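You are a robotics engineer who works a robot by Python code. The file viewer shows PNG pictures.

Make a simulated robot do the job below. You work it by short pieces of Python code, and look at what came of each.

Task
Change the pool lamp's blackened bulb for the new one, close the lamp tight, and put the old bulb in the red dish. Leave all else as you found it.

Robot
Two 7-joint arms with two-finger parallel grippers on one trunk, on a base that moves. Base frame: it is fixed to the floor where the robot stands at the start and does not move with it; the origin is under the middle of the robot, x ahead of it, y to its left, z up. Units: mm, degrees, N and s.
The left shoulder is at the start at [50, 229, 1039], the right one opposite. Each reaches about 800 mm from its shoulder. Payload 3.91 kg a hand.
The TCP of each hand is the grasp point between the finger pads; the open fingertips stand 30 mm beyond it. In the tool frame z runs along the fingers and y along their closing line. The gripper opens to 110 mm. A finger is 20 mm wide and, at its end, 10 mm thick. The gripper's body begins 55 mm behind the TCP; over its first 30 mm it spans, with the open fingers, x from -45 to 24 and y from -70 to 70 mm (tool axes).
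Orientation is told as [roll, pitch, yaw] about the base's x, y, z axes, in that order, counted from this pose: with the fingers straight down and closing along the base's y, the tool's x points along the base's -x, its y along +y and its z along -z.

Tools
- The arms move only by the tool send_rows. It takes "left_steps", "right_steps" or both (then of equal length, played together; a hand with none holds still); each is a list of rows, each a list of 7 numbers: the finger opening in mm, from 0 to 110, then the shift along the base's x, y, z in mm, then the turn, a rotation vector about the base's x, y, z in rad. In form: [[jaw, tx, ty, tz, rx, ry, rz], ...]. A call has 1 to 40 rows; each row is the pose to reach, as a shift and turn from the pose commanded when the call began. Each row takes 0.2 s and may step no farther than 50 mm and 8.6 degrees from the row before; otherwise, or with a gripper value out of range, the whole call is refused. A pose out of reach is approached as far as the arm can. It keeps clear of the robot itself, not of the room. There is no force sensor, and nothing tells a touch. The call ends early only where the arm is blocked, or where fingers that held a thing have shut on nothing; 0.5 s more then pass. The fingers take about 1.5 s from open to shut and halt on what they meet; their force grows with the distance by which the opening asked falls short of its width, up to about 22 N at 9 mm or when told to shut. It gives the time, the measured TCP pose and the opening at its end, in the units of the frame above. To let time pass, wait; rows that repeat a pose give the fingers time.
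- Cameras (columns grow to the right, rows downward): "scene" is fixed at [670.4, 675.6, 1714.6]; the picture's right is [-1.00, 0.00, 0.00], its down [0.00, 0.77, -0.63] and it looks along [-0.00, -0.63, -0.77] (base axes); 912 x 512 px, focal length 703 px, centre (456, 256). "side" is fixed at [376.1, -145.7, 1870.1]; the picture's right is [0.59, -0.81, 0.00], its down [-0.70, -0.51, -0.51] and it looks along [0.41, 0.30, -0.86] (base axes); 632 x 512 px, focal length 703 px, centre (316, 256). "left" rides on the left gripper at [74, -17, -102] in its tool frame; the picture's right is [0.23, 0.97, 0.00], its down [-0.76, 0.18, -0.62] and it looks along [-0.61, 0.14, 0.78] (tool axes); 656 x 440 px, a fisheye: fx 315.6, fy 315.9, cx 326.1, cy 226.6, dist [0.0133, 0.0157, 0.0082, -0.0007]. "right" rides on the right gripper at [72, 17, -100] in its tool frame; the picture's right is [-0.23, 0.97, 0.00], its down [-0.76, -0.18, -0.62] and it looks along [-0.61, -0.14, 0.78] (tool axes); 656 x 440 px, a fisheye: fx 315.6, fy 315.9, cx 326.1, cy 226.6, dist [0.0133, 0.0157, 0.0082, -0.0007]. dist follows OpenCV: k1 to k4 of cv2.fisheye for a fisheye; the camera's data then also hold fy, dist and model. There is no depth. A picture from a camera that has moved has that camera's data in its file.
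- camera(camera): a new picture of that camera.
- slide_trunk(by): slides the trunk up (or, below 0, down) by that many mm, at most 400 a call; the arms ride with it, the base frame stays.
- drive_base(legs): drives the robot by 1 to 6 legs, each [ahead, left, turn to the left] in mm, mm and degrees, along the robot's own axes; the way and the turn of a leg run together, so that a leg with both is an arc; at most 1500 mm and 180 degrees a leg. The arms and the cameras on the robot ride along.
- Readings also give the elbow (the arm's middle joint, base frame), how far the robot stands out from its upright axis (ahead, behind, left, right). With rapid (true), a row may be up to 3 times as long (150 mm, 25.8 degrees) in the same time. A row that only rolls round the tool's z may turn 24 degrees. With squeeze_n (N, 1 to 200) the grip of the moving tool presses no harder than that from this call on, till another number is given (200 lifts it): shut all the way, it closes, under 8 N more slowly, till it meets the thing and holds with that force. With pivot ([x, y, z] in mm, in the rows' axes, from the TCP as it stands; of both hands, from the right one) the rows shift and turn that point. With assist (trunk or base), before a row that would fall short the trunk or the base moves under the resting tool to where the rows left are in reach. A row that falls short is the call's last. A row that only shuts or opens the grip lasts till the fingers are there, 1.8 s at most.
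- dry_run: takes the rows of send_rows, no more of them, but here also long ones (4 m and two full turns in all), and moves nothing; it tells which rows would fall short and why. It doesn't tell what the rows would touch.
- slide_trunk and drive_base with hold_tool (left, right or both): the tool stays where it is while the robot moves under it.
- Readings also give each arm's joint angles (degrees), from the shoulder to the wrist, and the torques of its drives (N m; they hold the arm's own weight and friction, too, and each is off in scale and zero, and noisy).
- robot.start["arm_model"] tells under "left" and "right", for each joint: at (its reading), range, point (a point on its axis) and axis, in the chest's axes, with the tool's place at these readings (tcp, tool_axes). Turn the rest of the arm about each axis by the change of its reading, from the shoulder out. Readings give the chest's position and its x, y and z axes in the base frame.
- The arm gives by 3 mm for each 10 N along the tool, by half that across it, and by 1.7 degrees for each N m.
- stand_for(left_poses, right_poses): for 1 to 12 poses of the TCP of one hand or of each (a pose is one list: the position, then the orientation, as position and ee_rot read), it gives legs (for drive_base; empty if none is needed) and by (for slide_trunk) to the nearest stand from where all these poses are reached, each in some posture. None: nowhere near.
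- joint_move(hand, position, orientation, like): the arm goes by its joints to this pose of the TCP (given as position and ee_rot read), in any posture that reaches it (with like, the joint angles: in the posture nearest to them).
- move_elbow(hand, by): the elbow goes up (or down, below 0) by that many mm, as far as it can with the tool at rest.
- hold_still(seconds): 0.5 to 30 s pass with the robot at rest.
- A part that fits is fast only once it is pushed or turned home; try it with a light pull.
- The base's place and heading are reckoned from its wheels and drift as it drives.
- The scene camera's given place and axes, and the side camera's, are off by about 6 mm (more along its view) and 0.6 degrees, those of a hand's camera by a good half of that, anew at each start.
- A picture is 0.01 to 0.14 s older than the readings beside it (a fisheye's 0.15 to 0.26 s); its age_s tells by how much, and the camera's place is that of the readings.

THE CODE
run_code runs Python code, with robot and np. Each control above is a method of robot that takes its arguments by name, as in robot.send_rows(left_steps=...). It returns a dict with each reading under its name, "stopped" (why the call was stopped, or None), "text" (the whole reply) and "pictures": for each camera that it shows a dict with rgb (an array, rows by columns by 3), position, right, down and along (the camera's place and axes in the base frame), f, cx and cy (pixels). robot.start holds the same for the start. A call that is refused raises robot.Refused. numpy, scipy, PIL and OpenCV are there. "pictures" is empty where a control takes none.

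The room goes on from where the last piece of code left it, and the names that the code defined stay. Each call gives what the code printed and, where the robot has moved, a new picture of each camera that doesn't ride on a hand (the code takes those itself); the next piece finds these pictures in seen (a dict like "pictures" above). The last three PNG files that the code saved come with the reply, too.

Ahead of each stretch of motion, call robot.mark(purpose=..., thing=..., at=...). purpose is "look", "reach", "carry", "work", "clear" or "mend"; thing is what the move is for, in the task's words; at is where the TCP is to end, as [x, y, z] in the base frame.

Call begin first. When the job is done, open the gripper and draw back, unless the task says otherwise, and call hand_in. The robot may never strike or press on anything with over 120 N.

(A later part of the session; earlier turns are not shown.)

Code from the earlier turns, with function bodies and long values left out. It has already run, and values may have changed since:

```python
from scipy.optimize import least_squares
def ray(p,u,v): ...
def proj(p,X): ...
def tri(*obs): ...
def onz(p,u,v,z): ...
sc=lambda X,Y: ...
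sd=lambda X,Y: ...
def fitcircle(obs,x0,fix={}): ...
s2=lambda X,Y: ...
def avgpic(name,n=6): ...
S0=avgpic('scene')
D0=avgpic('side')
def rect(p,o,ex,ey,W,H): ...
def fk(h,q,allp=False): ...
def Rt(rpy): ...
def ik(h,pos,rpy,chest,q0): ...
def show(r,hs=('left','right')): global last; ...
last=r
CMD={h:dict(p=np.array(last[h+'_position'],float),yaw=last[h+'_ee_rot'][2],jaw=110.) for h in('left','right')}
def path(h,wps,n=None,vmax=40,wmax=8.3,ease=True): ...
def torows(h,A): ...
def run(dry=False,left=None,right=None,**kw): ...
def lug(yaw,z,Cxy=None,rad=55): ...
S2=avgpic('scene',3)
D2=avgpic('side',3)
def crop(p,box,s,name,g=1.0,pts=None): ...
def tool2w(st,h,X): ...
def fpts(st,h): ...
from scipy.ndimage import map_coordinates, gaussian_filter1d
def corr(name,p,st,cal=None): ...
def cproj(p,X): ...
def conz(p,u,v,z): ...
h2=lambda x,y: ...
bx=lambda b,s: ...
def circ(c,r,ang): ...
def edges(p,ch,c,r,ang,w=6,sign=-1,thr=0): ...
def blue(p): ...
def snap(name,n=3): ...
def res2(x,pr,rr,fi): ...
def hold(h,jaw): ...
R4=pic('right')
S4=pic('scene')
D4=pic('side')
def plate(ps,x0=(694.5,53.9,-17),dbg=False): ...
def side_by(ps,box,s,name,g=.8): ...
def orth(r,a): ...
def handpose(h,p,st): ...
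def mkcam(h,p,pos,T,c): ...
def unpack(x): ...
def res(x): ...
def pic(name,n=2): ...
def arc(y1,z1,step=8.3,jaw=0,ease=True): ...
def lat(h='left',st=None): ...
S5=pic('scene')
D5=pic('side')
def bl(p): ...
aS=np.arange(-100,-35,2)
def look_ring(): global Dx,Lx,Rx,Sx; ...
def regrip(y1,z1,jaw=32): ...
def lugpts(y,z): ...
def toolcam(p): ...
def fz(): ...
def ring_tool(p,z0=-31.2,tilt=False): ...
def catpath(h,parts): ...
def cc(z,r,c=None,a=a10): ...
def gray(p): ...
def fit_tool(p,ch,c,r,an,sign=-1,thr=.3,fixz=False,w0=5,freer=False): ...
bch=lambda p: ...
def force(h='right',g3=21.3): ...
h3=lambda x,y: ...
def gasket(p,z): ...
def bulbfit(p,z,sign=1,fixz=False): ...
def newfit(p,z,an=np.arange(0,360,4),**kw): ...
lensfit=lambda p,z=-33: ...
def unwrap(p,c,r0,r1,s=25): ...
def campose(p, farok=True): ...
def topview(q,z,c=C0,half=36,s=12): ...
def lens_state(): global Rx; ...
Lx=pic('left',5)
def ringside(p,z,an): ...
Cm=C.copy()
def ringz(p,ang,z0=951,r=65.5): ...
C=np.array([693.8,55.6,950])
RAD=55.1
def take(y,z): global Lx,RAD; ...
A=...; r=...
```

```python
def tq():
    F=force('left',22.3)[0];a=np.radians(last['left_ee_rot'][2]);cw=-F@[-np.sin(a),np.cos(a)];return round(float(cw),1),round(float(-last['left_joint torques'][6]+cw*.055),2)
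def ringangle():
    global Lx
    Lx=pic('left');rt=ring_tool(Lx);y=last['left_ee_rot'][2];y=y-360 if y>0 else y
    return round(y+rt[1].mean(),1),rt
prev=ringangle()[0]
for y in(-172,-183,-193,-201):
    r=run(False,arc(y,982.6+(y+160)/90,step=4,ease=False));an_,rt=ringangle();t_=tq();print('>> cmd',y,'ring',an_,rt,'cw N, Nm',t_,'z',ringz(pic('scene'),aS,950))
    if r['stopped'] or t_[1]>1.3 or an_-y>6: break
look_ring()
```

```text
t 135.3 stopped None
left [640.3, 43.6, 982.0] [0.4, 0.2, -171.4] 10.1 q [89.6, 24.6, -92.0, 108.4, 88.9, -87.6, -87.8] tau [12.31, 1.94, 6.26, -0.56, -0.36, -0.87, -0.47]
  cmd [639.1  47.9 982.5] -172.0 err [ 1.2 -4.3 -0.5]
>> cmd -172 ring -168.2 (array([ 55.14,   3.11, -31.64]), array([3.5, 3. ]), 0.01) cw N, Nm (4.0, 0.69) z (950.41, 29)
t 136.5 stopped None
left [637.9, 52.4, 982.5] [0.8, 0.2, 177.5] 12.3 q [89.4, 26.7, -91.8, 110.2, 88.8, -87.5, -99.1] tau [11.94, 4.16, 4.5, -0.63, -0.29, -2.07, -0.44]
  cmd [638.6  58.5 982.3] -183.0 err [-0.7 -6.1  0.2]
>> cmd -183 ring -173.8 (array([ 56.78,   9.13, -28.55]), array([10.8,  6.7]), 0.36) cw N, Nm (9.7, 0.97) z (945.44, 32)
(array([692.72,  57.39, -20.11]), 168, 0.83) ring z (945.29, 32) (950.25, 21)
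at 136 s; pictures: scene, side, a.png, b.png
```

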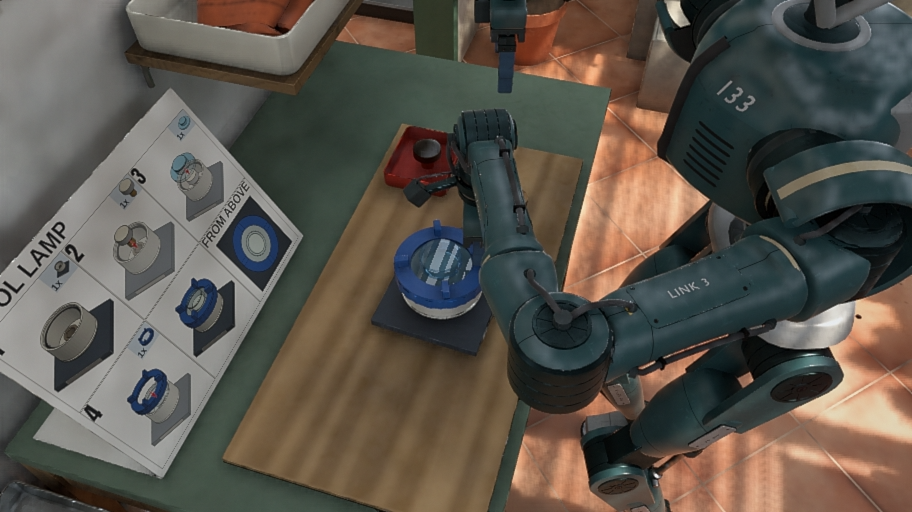

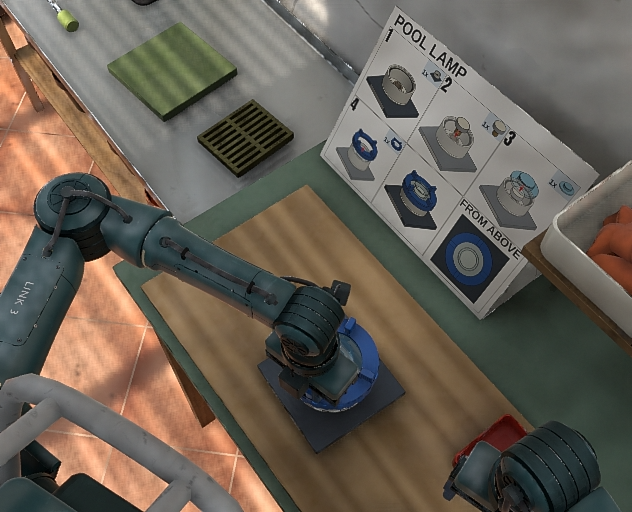

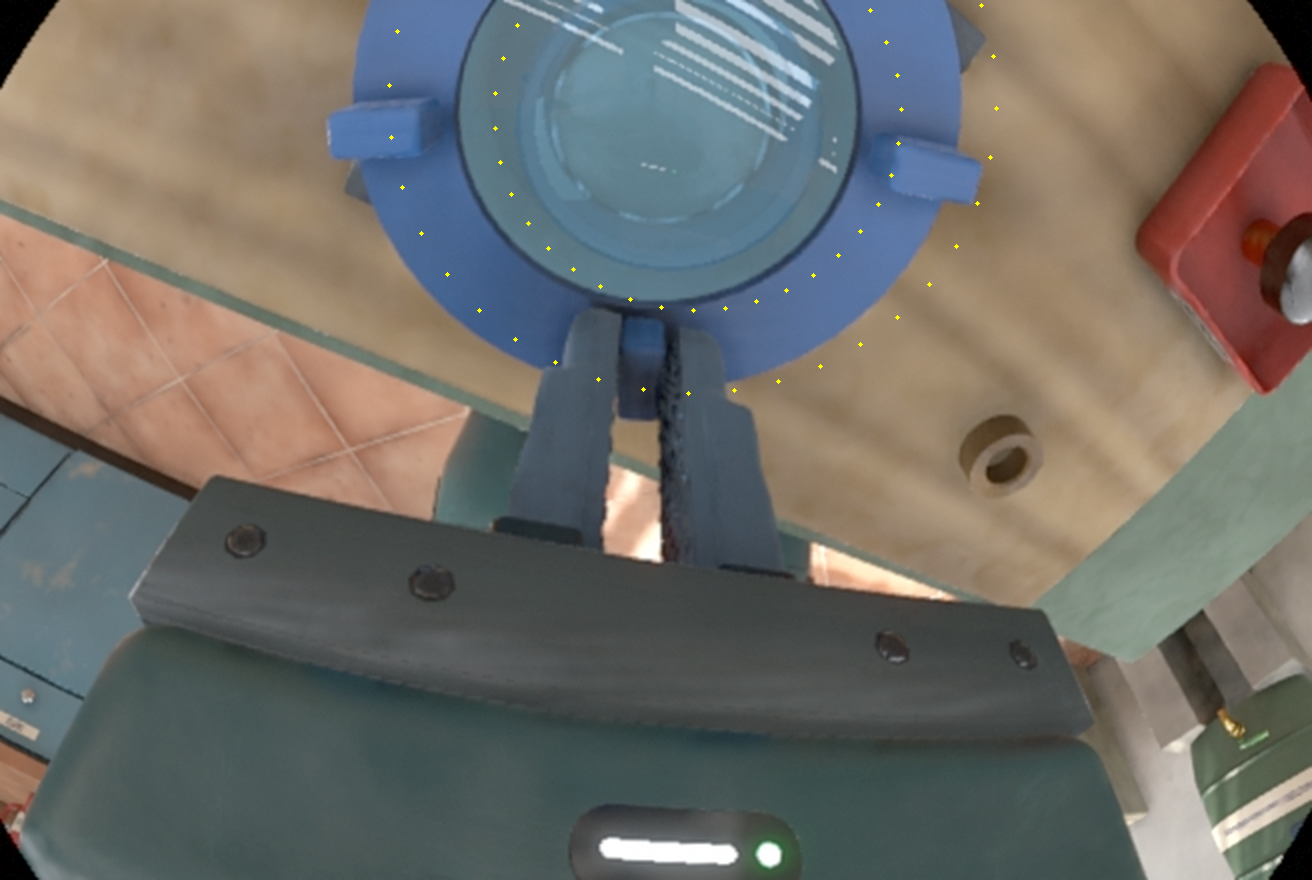

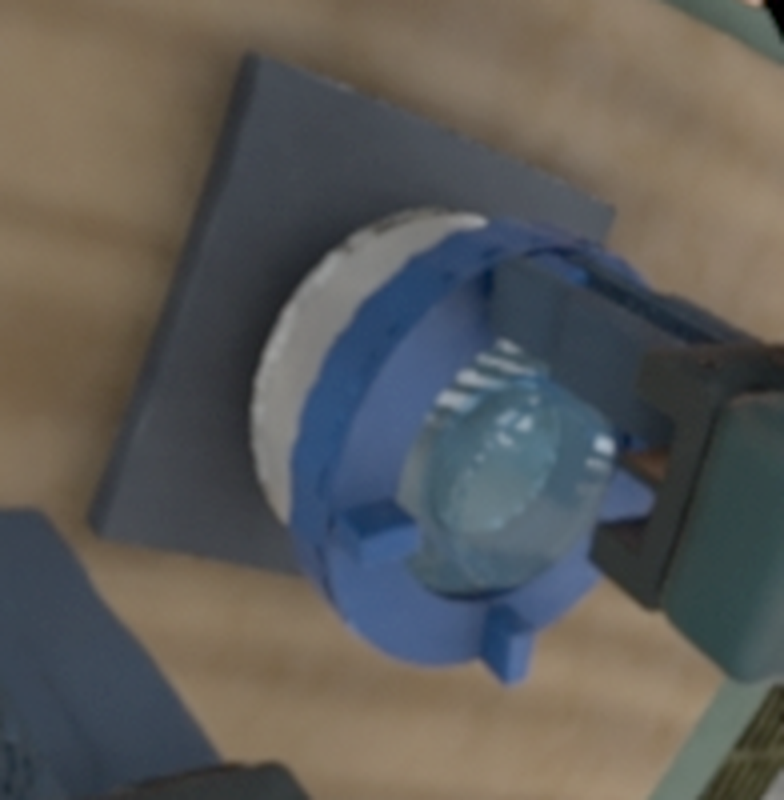

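```python
Sx=pic('scene',8);Dx=pic('side',8);Rx=pic('right',8);Lx=pic('left',8)
def relz(S,D):
    c=plate([S,D])[0]
    def zfit(q,r,z0): return np.median([least_squares(lambda z:np.hypot(*(conz(S,*uv,z[0])[:2]-c[:2]))-r,[z0]).x[0] for uv in q])
    top=zfit(edges(S,bl(S),[*c[:2],950],65.5,np.arange(-66,-32,1.),w=5,thr=.8),65.5,950)
    bot=zfit(edges(S,S['rgb'][...,1].astype(float),[*c[:2],893],58,np.arange(55,125,1.),w=5,thr=.8),58,893)
    e=edges(S,bl(S),[*c[:2],930],65.5,np.arange(45,135,1.),w=6,thr=.8);sk=np.mean([zfit([u],65.5,930) for u in e])
    return c,round(top,2),round(sk,2),round(bot,2),'top-bot',round(top-bot,2),'skirt-bot',round(sk-bot,2)
cs=lambda p:corr('scene',{**S0,'rgb':p['rgb']},None);cd=lambda p:corr('side',{**D0,'rgb':p['rgb']},None)
for n,(S,D) in {'start':(S0,D0),'start2':(S2,D2),'pinched':(S4,D4),'30 deg open':(S5,D5),'now':(Sx,Dx)}.items(): print(n,relz(cs(S),cd(D)))
side_by([Sx,S4],(380,210,500,330),7,'a.png');side_by([Rx,R4],(500,80,640,220),6,'b.png')
```

```text
start (array([695.63,  54.44, -16.95]), np.float64(948.51), np.float64(927.43), np.float64(892.54), 'top-bot', np.float64(55.97), 'skirt-bot', np.float64(34.89))
start2 (array([695.4 ,  54.33, -17.11]), np.float64(948.72), np.float64(927.35), np.float64(892.07), 'top-bot', np.float64(56.65), 'skirt-bot', np.float64(35.28))
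pinched (array([695.36,  54.43, -17.13]), np.float64(948.95), np.float64(927.56), np.float64(892.14), 'top-bot', np.float64(56.81), 'skirt-bot', np.float64(35.42))
30 deg open (array([695.45,  54.33, -17.21]), np.float64(949.14), np.float64(927.66), np.float64(892.1), 'top-bot', np.float64(57.04), 'skirt-bot', np.float64(35.56))
now (array([692.76,  57.39, -20.09]), np.float64(949.03), np.float64(927.34), np.float64(891.83), 'top-bot', np.float64(57.2), 'skirt-bot', np.float64(35.51))
at 136 s; pictures: a.png, b.png
```

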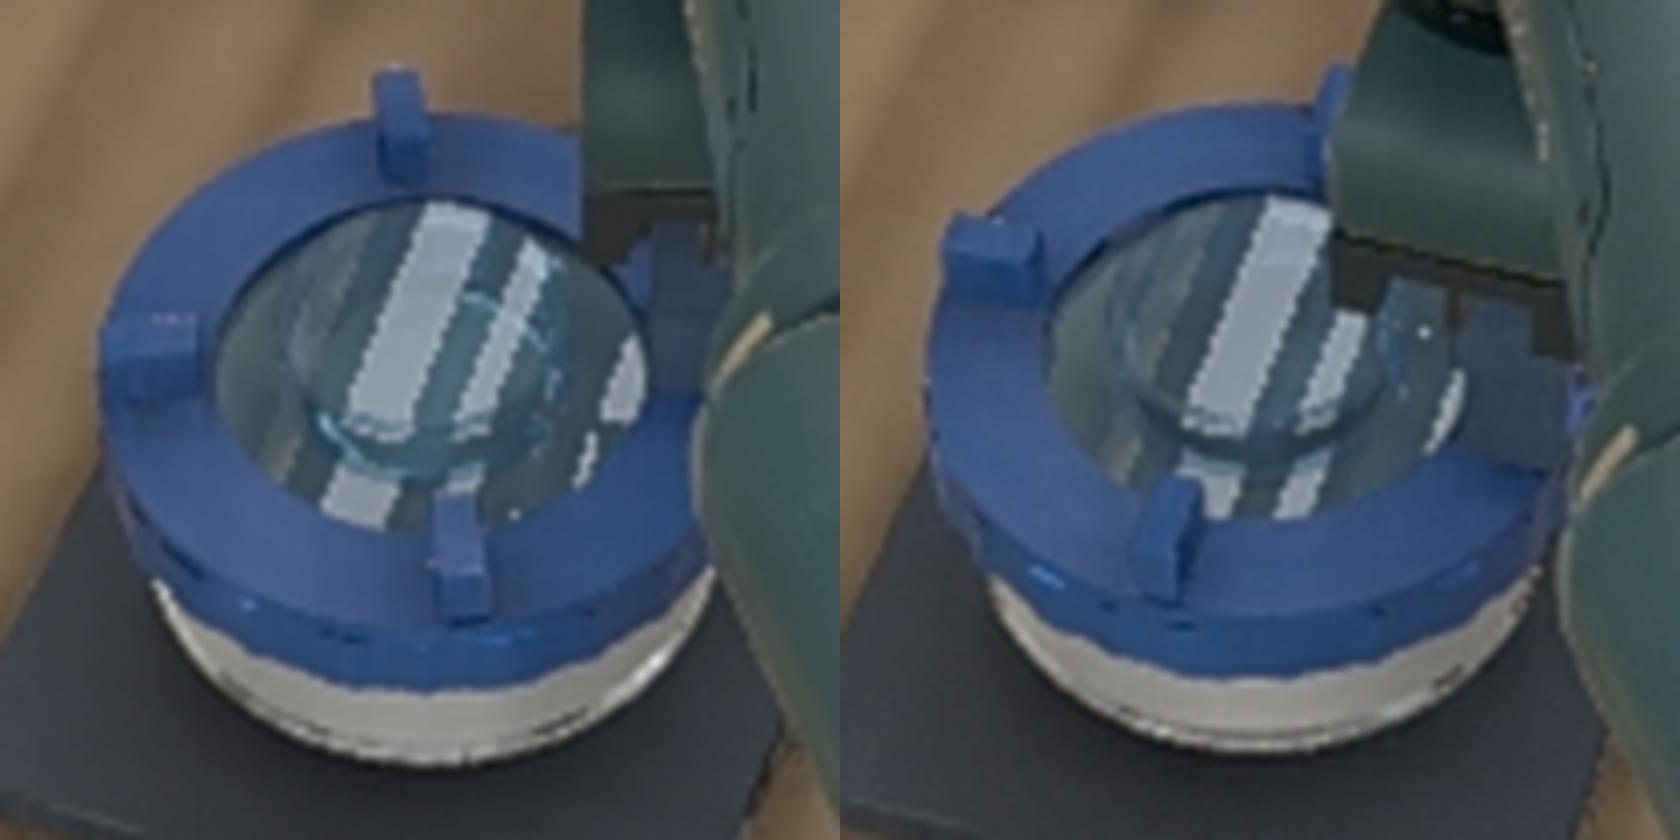

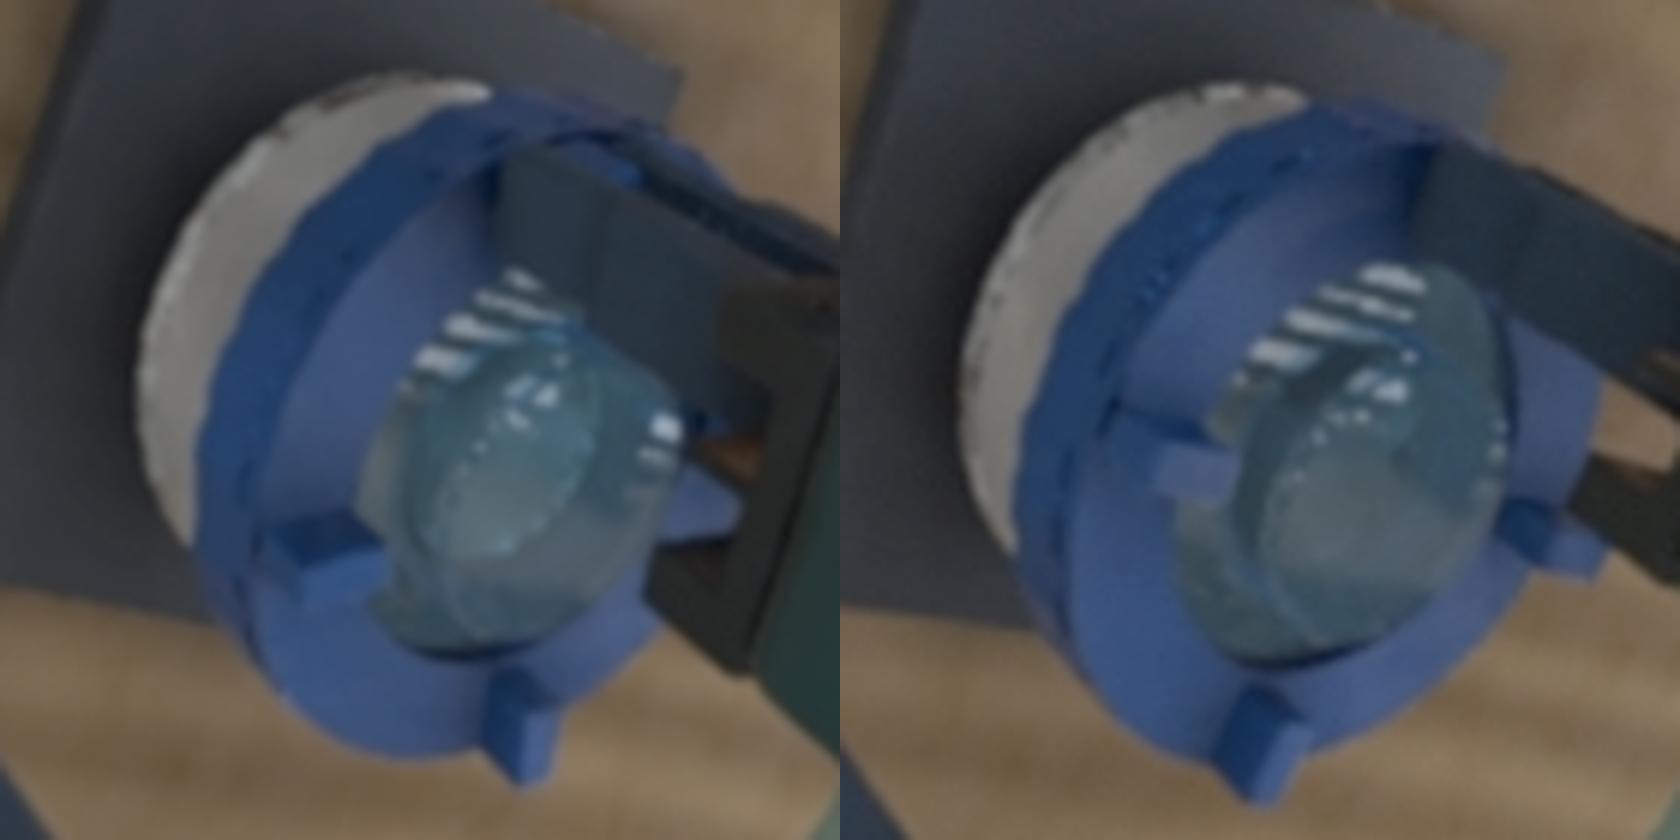

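```python
def ring_tool(p,a0=9.):
    q=toolcam(p)
    c=np.array([55.5*np.cos(np.radians(a0)),55.5*np.sin(np.radians(a0)),-31.5])
    for w in(6,3,2):
        an=np.array([a for a in range(0,360,2) if 15<a%90<75 and abs(a-180)>30])+a0
        eo=edges(q,blue(q),c,65.5,an,w=w,thr=.3)
        ro=[ray(q,u-.5,v-.5) for u,v in eo];D=np.array([d for o,d in ro]);o=ro[0][0]
        def f(x):
            X=o+D*((x[2]-o[2])/D[:,2])[:,None];return np.linalg.norm(X-x[:3],axis=1)-65.5
        s=least_squares(f,c,loss='soft_l1',f_scale=.2);c=s.x[:3]
        out=[]
        for b0 in(90,270):
            aa=np.arange(b0-14,b0+14,.1)+a0;uv=cproj(q,circ(c+[0,0,14],63,aa));b=map_coordinates(blue(q),[uv[:,1]-.5,uv[:,0]-.5],order=1)
            out.append(aa[b>(b.max()+b.min())/2].mean()-b0)
        a0=np.mean(out)
    return s.x.round(2),np.round(out,1),round(float(np.median(abs(s.fun))),2)
def state():
    an_,rt=ringangle();pl=plate([pic('scene'),pic('side')])[0];rel=round(an_-pl[2]-17.15,1);t_=tq()
    print('>> ring on lamp',rel,rt,'plate',pl,'cw N, Nm',t_,'pull',fz());return rel,t_
rel0,_=state()
p=CMD['left']['p'].copy();tn=np.array([-.1,.995,0])
robot.mark(purpose='work',thing="pool lamp's ring",at=[637,56,982])
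r=run(False,np.array([np.r_[p+[0,0,dz]+tn*d,-183,0] for dz,d in((-3,0),(-6,0),(-6.5,2),(-6.5,4),(-6.5,5.5))]));rel1,t1=state()
look_ring()
```

```text
>> ring on lamp -170.5 (array([ 54.12,   8.98, -31.45]), array([9.3, 8.9]), 0.09) plate [692.79  57.4  -20.07] cw N, Nm (9.7, 0.97) pull -1.6
t 137.6 stopped None
left [637.8, 52.9, 982.5] [1.4, 0.4, 177.3] 12.4 q [89.1, 27.2, -91.6, 110.4, 88.6, -87.0, -99.6] tau [8.28, 7.31, -1.32, -1.82, -0.95, -3.3, -0.42]
  cmd [638.1  64.  975.8] -183.0 err [ -0.3 -11.1   6.7]
>> ring on lamp -170.5 (array([ 53.94,   9.38, -31.53]), array([9.3, 9. ]), 0.09) plate [692.65  57.78 -20.18] cw N, Nm (15.9, 1.29) pull -17.4
(array([692.69,  57.64, -20.19]), 167, 0.82) ring z (944.77, 28) (947.69, 10)
at 138 s; pictures: scene, side, a.png, b.png
```

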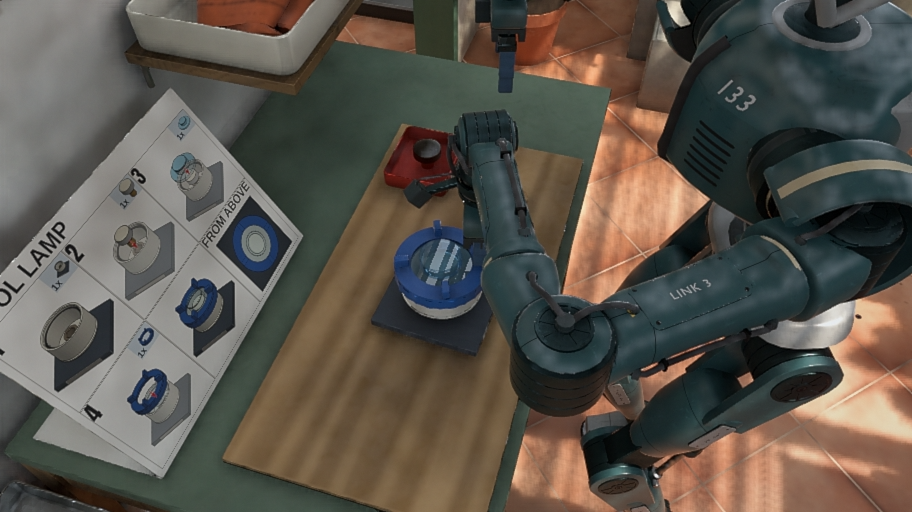

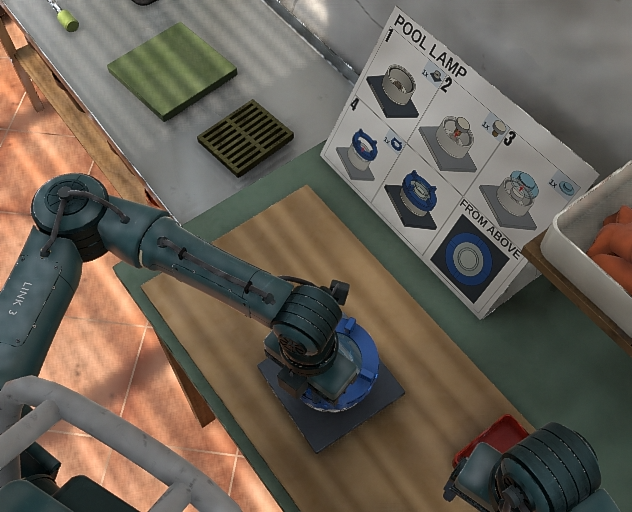

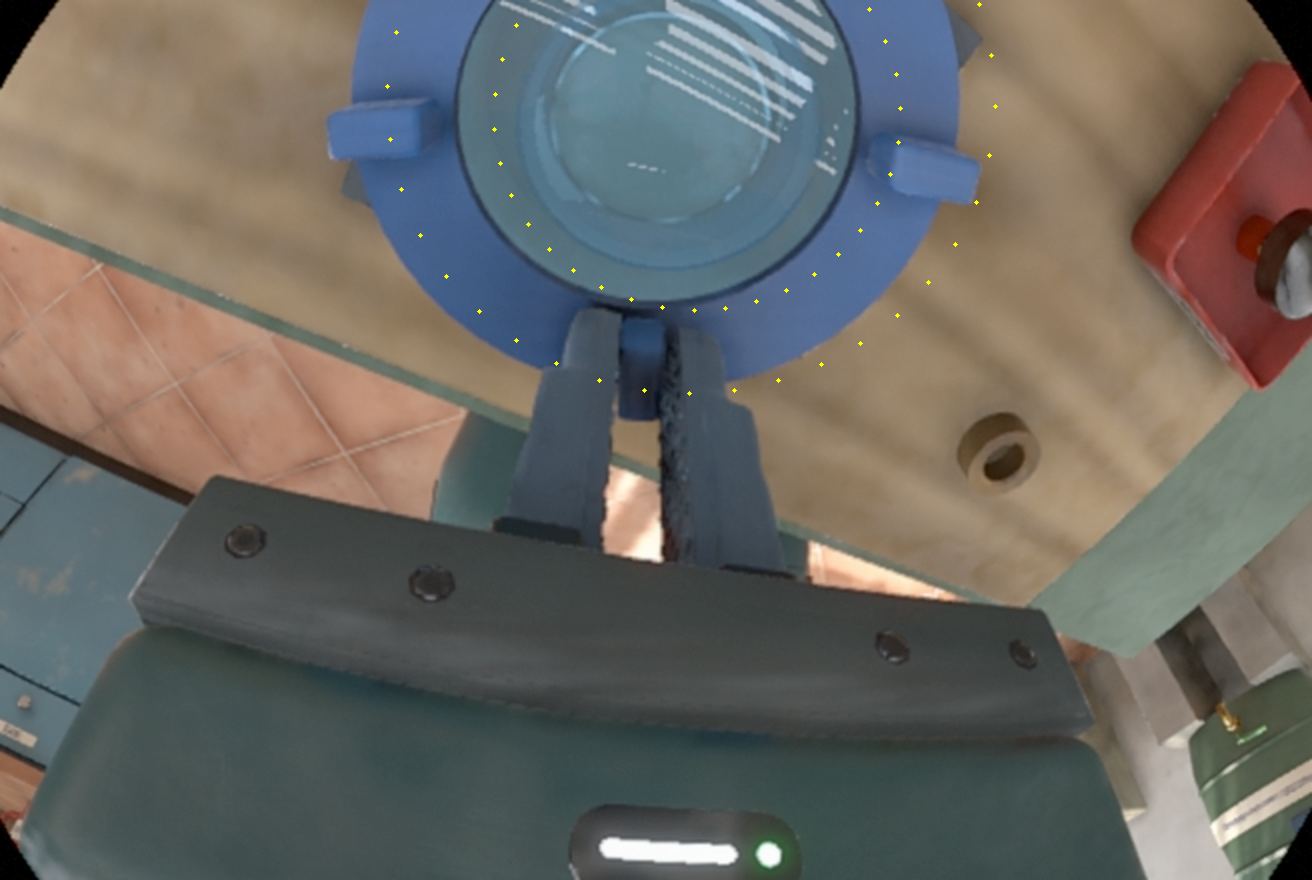

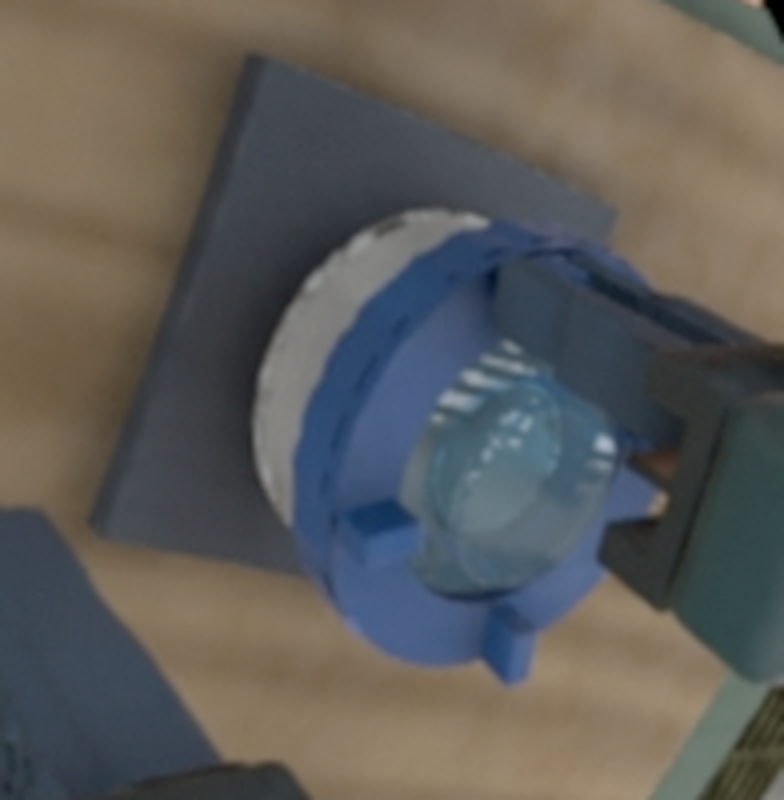

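```python
robot.mark(purpose='clear',thing="pool lamp's ring",at=[575,235,1120])
A=np.array([[637.7,59,977,-183,0],[637.3,55.3,979.5,-183,0],[637.3,55,982.3,-183,0],[637.3,55,982.3,-183,34],[637.3,55,993,-183,34],[637.3,56,1012,-183,34]])
sv=dict(CMD['left']);CMD['left']=dict(p=A[-1][:3],yaw=-183,jaw=34)
A=np.vstack([A,path('left',[([628,85,1060],-183,55),([575,235,1120],-183,100)],vmax=36)]);CMD['left']=sv
r=run(False,A)
Sf=pic('scene',6);Df=pic('side',6);Rf=pic('right',3);print(relz(Sf,Df))
side_by([Sf,S0],(360,110,560,365),4,'a.png',.9);side_by([Df,D0],(250,300,420,460),5,'b.png',.9);crop(Rf,(0,0,656,440),2,'c.png',.8)
```

```text
t 141.1 stopped None
left [574.7, 230.9, 1118.7] [0.0, 0.1, 176.8] 100.5 q [102.0, 62.2, -77.1, 128.4, 109.4, -104.5, -113.9] tau [7.9, -1.64, 5.42, -2.18, 0.03, -0.08, 0.02]
  cmd [ 575.  235. 1120.] -183.0 err [-0.3 -4.1 -1.3]
(array([693.15,  57.76, -20.05]), np.float64(948.81), np.float64(927.63), np.float64(892.26), 'top-bot', np.float64(56.54), 'skirt-bot', np.float64(35.37))
at 141 s; pictures: scene, side, a.png, b.png, c.png
```

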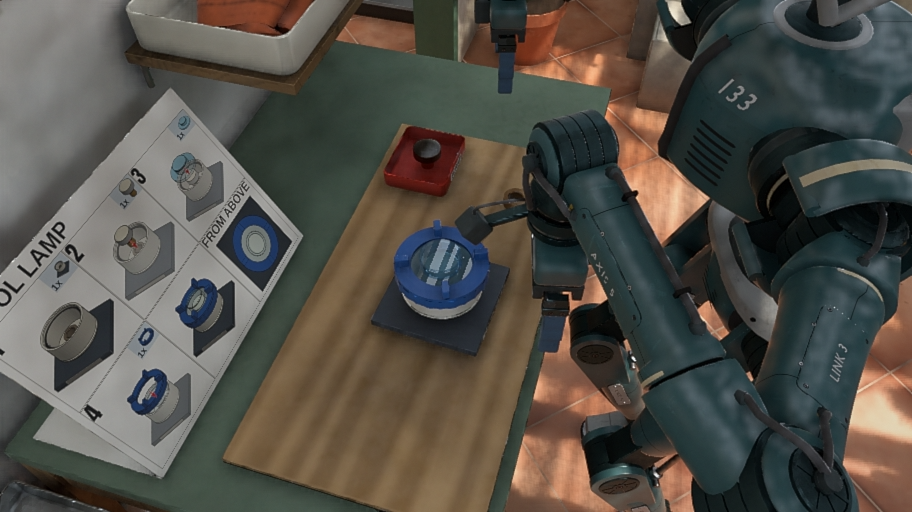

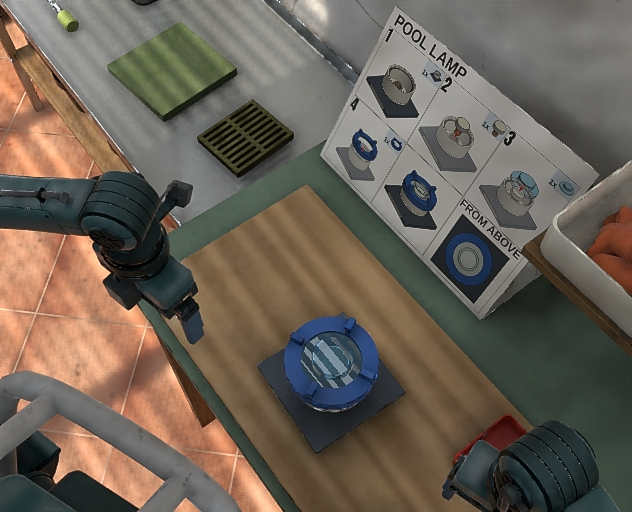

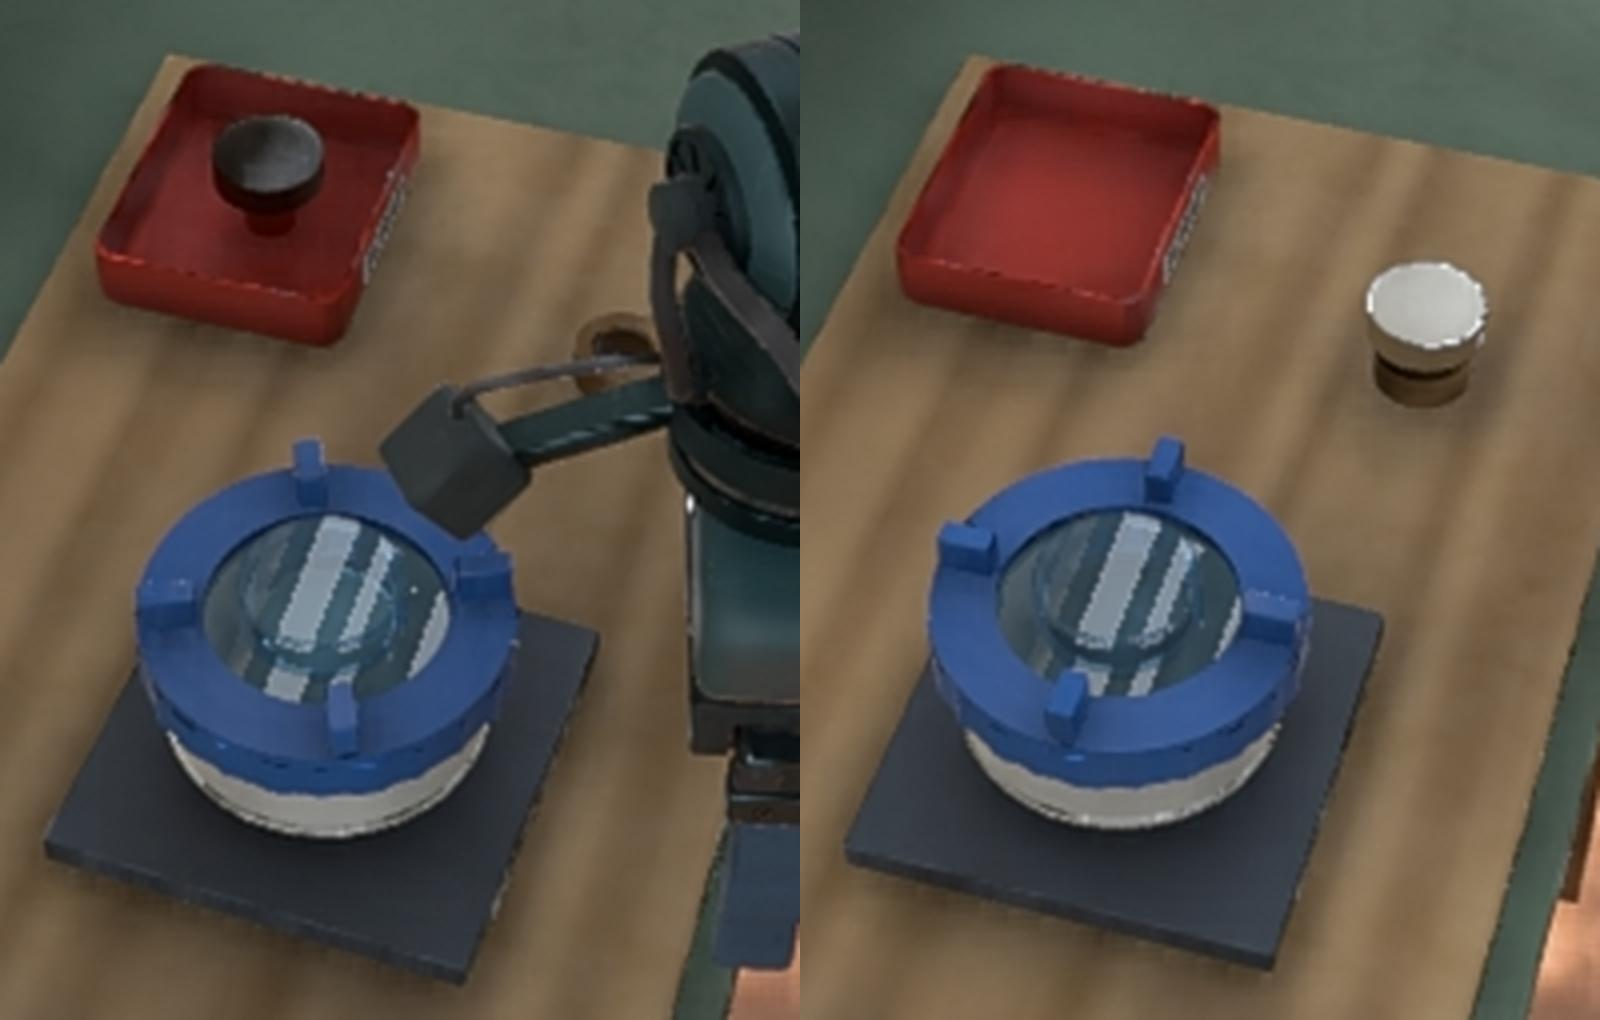

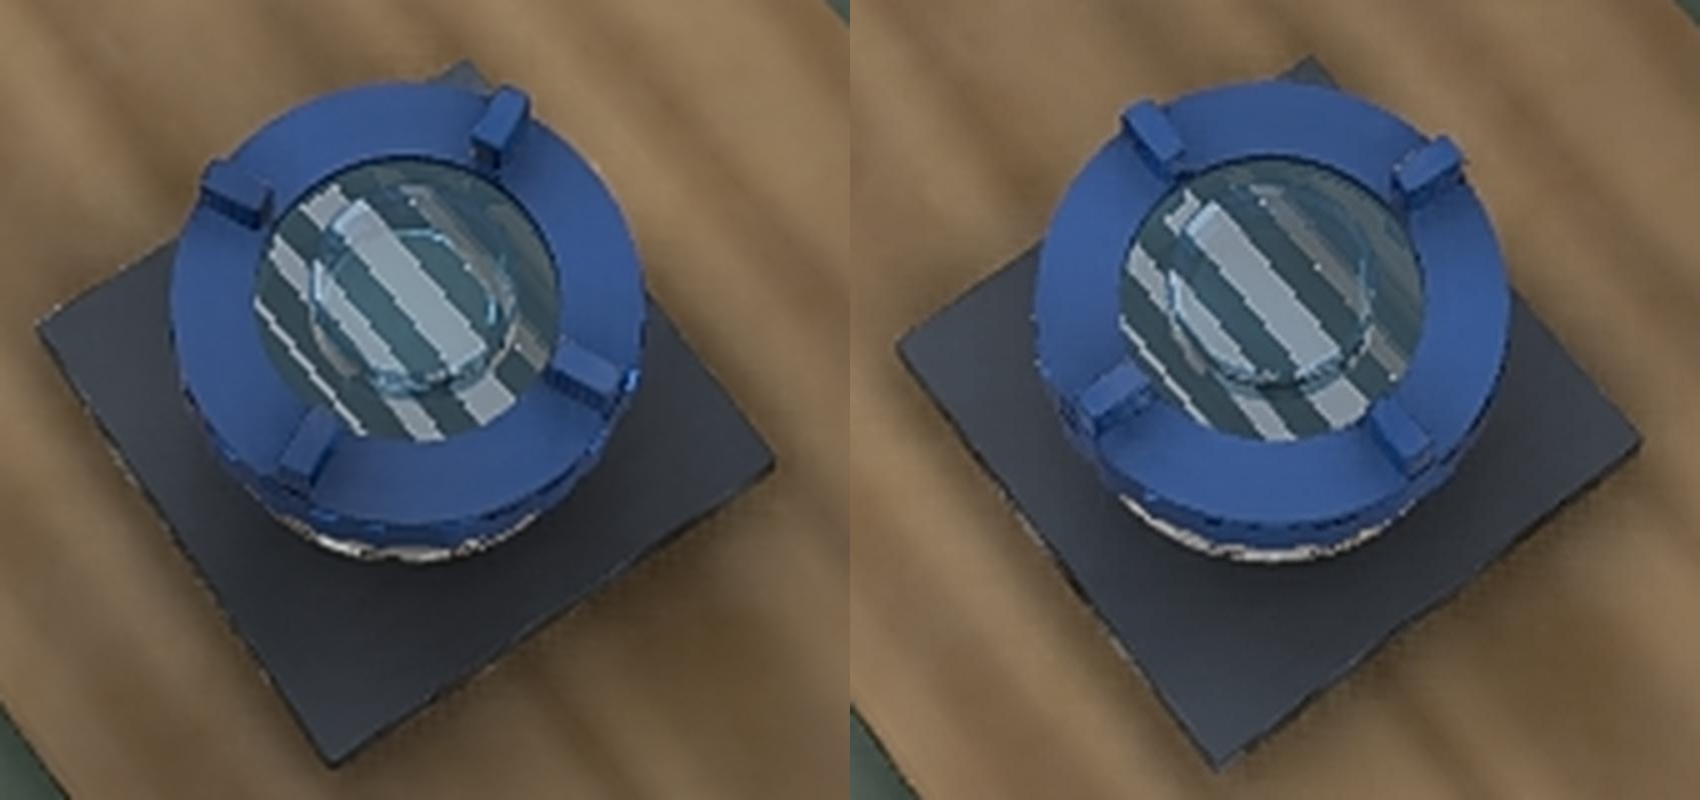

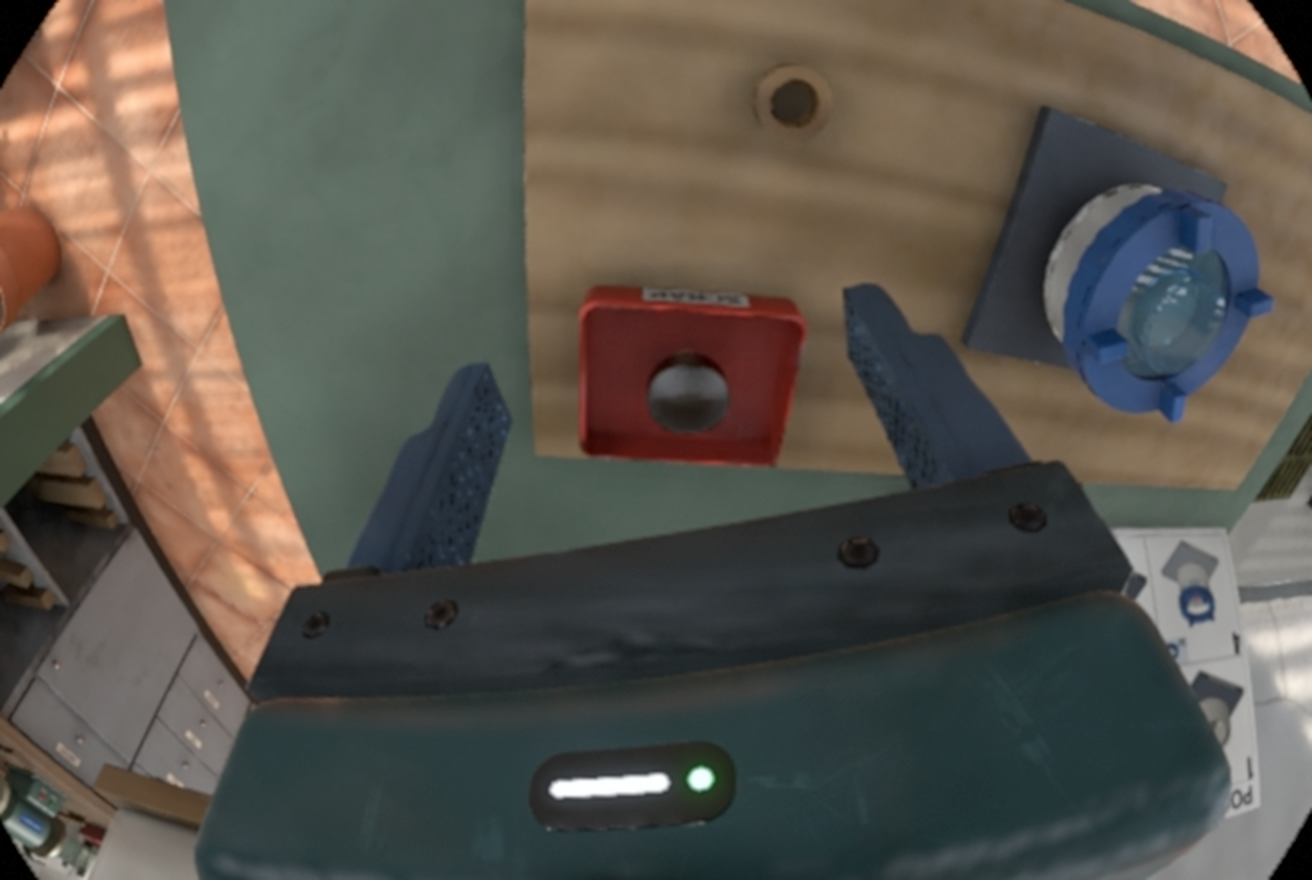

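Request:
hand_in()

```text
Handed in.
```

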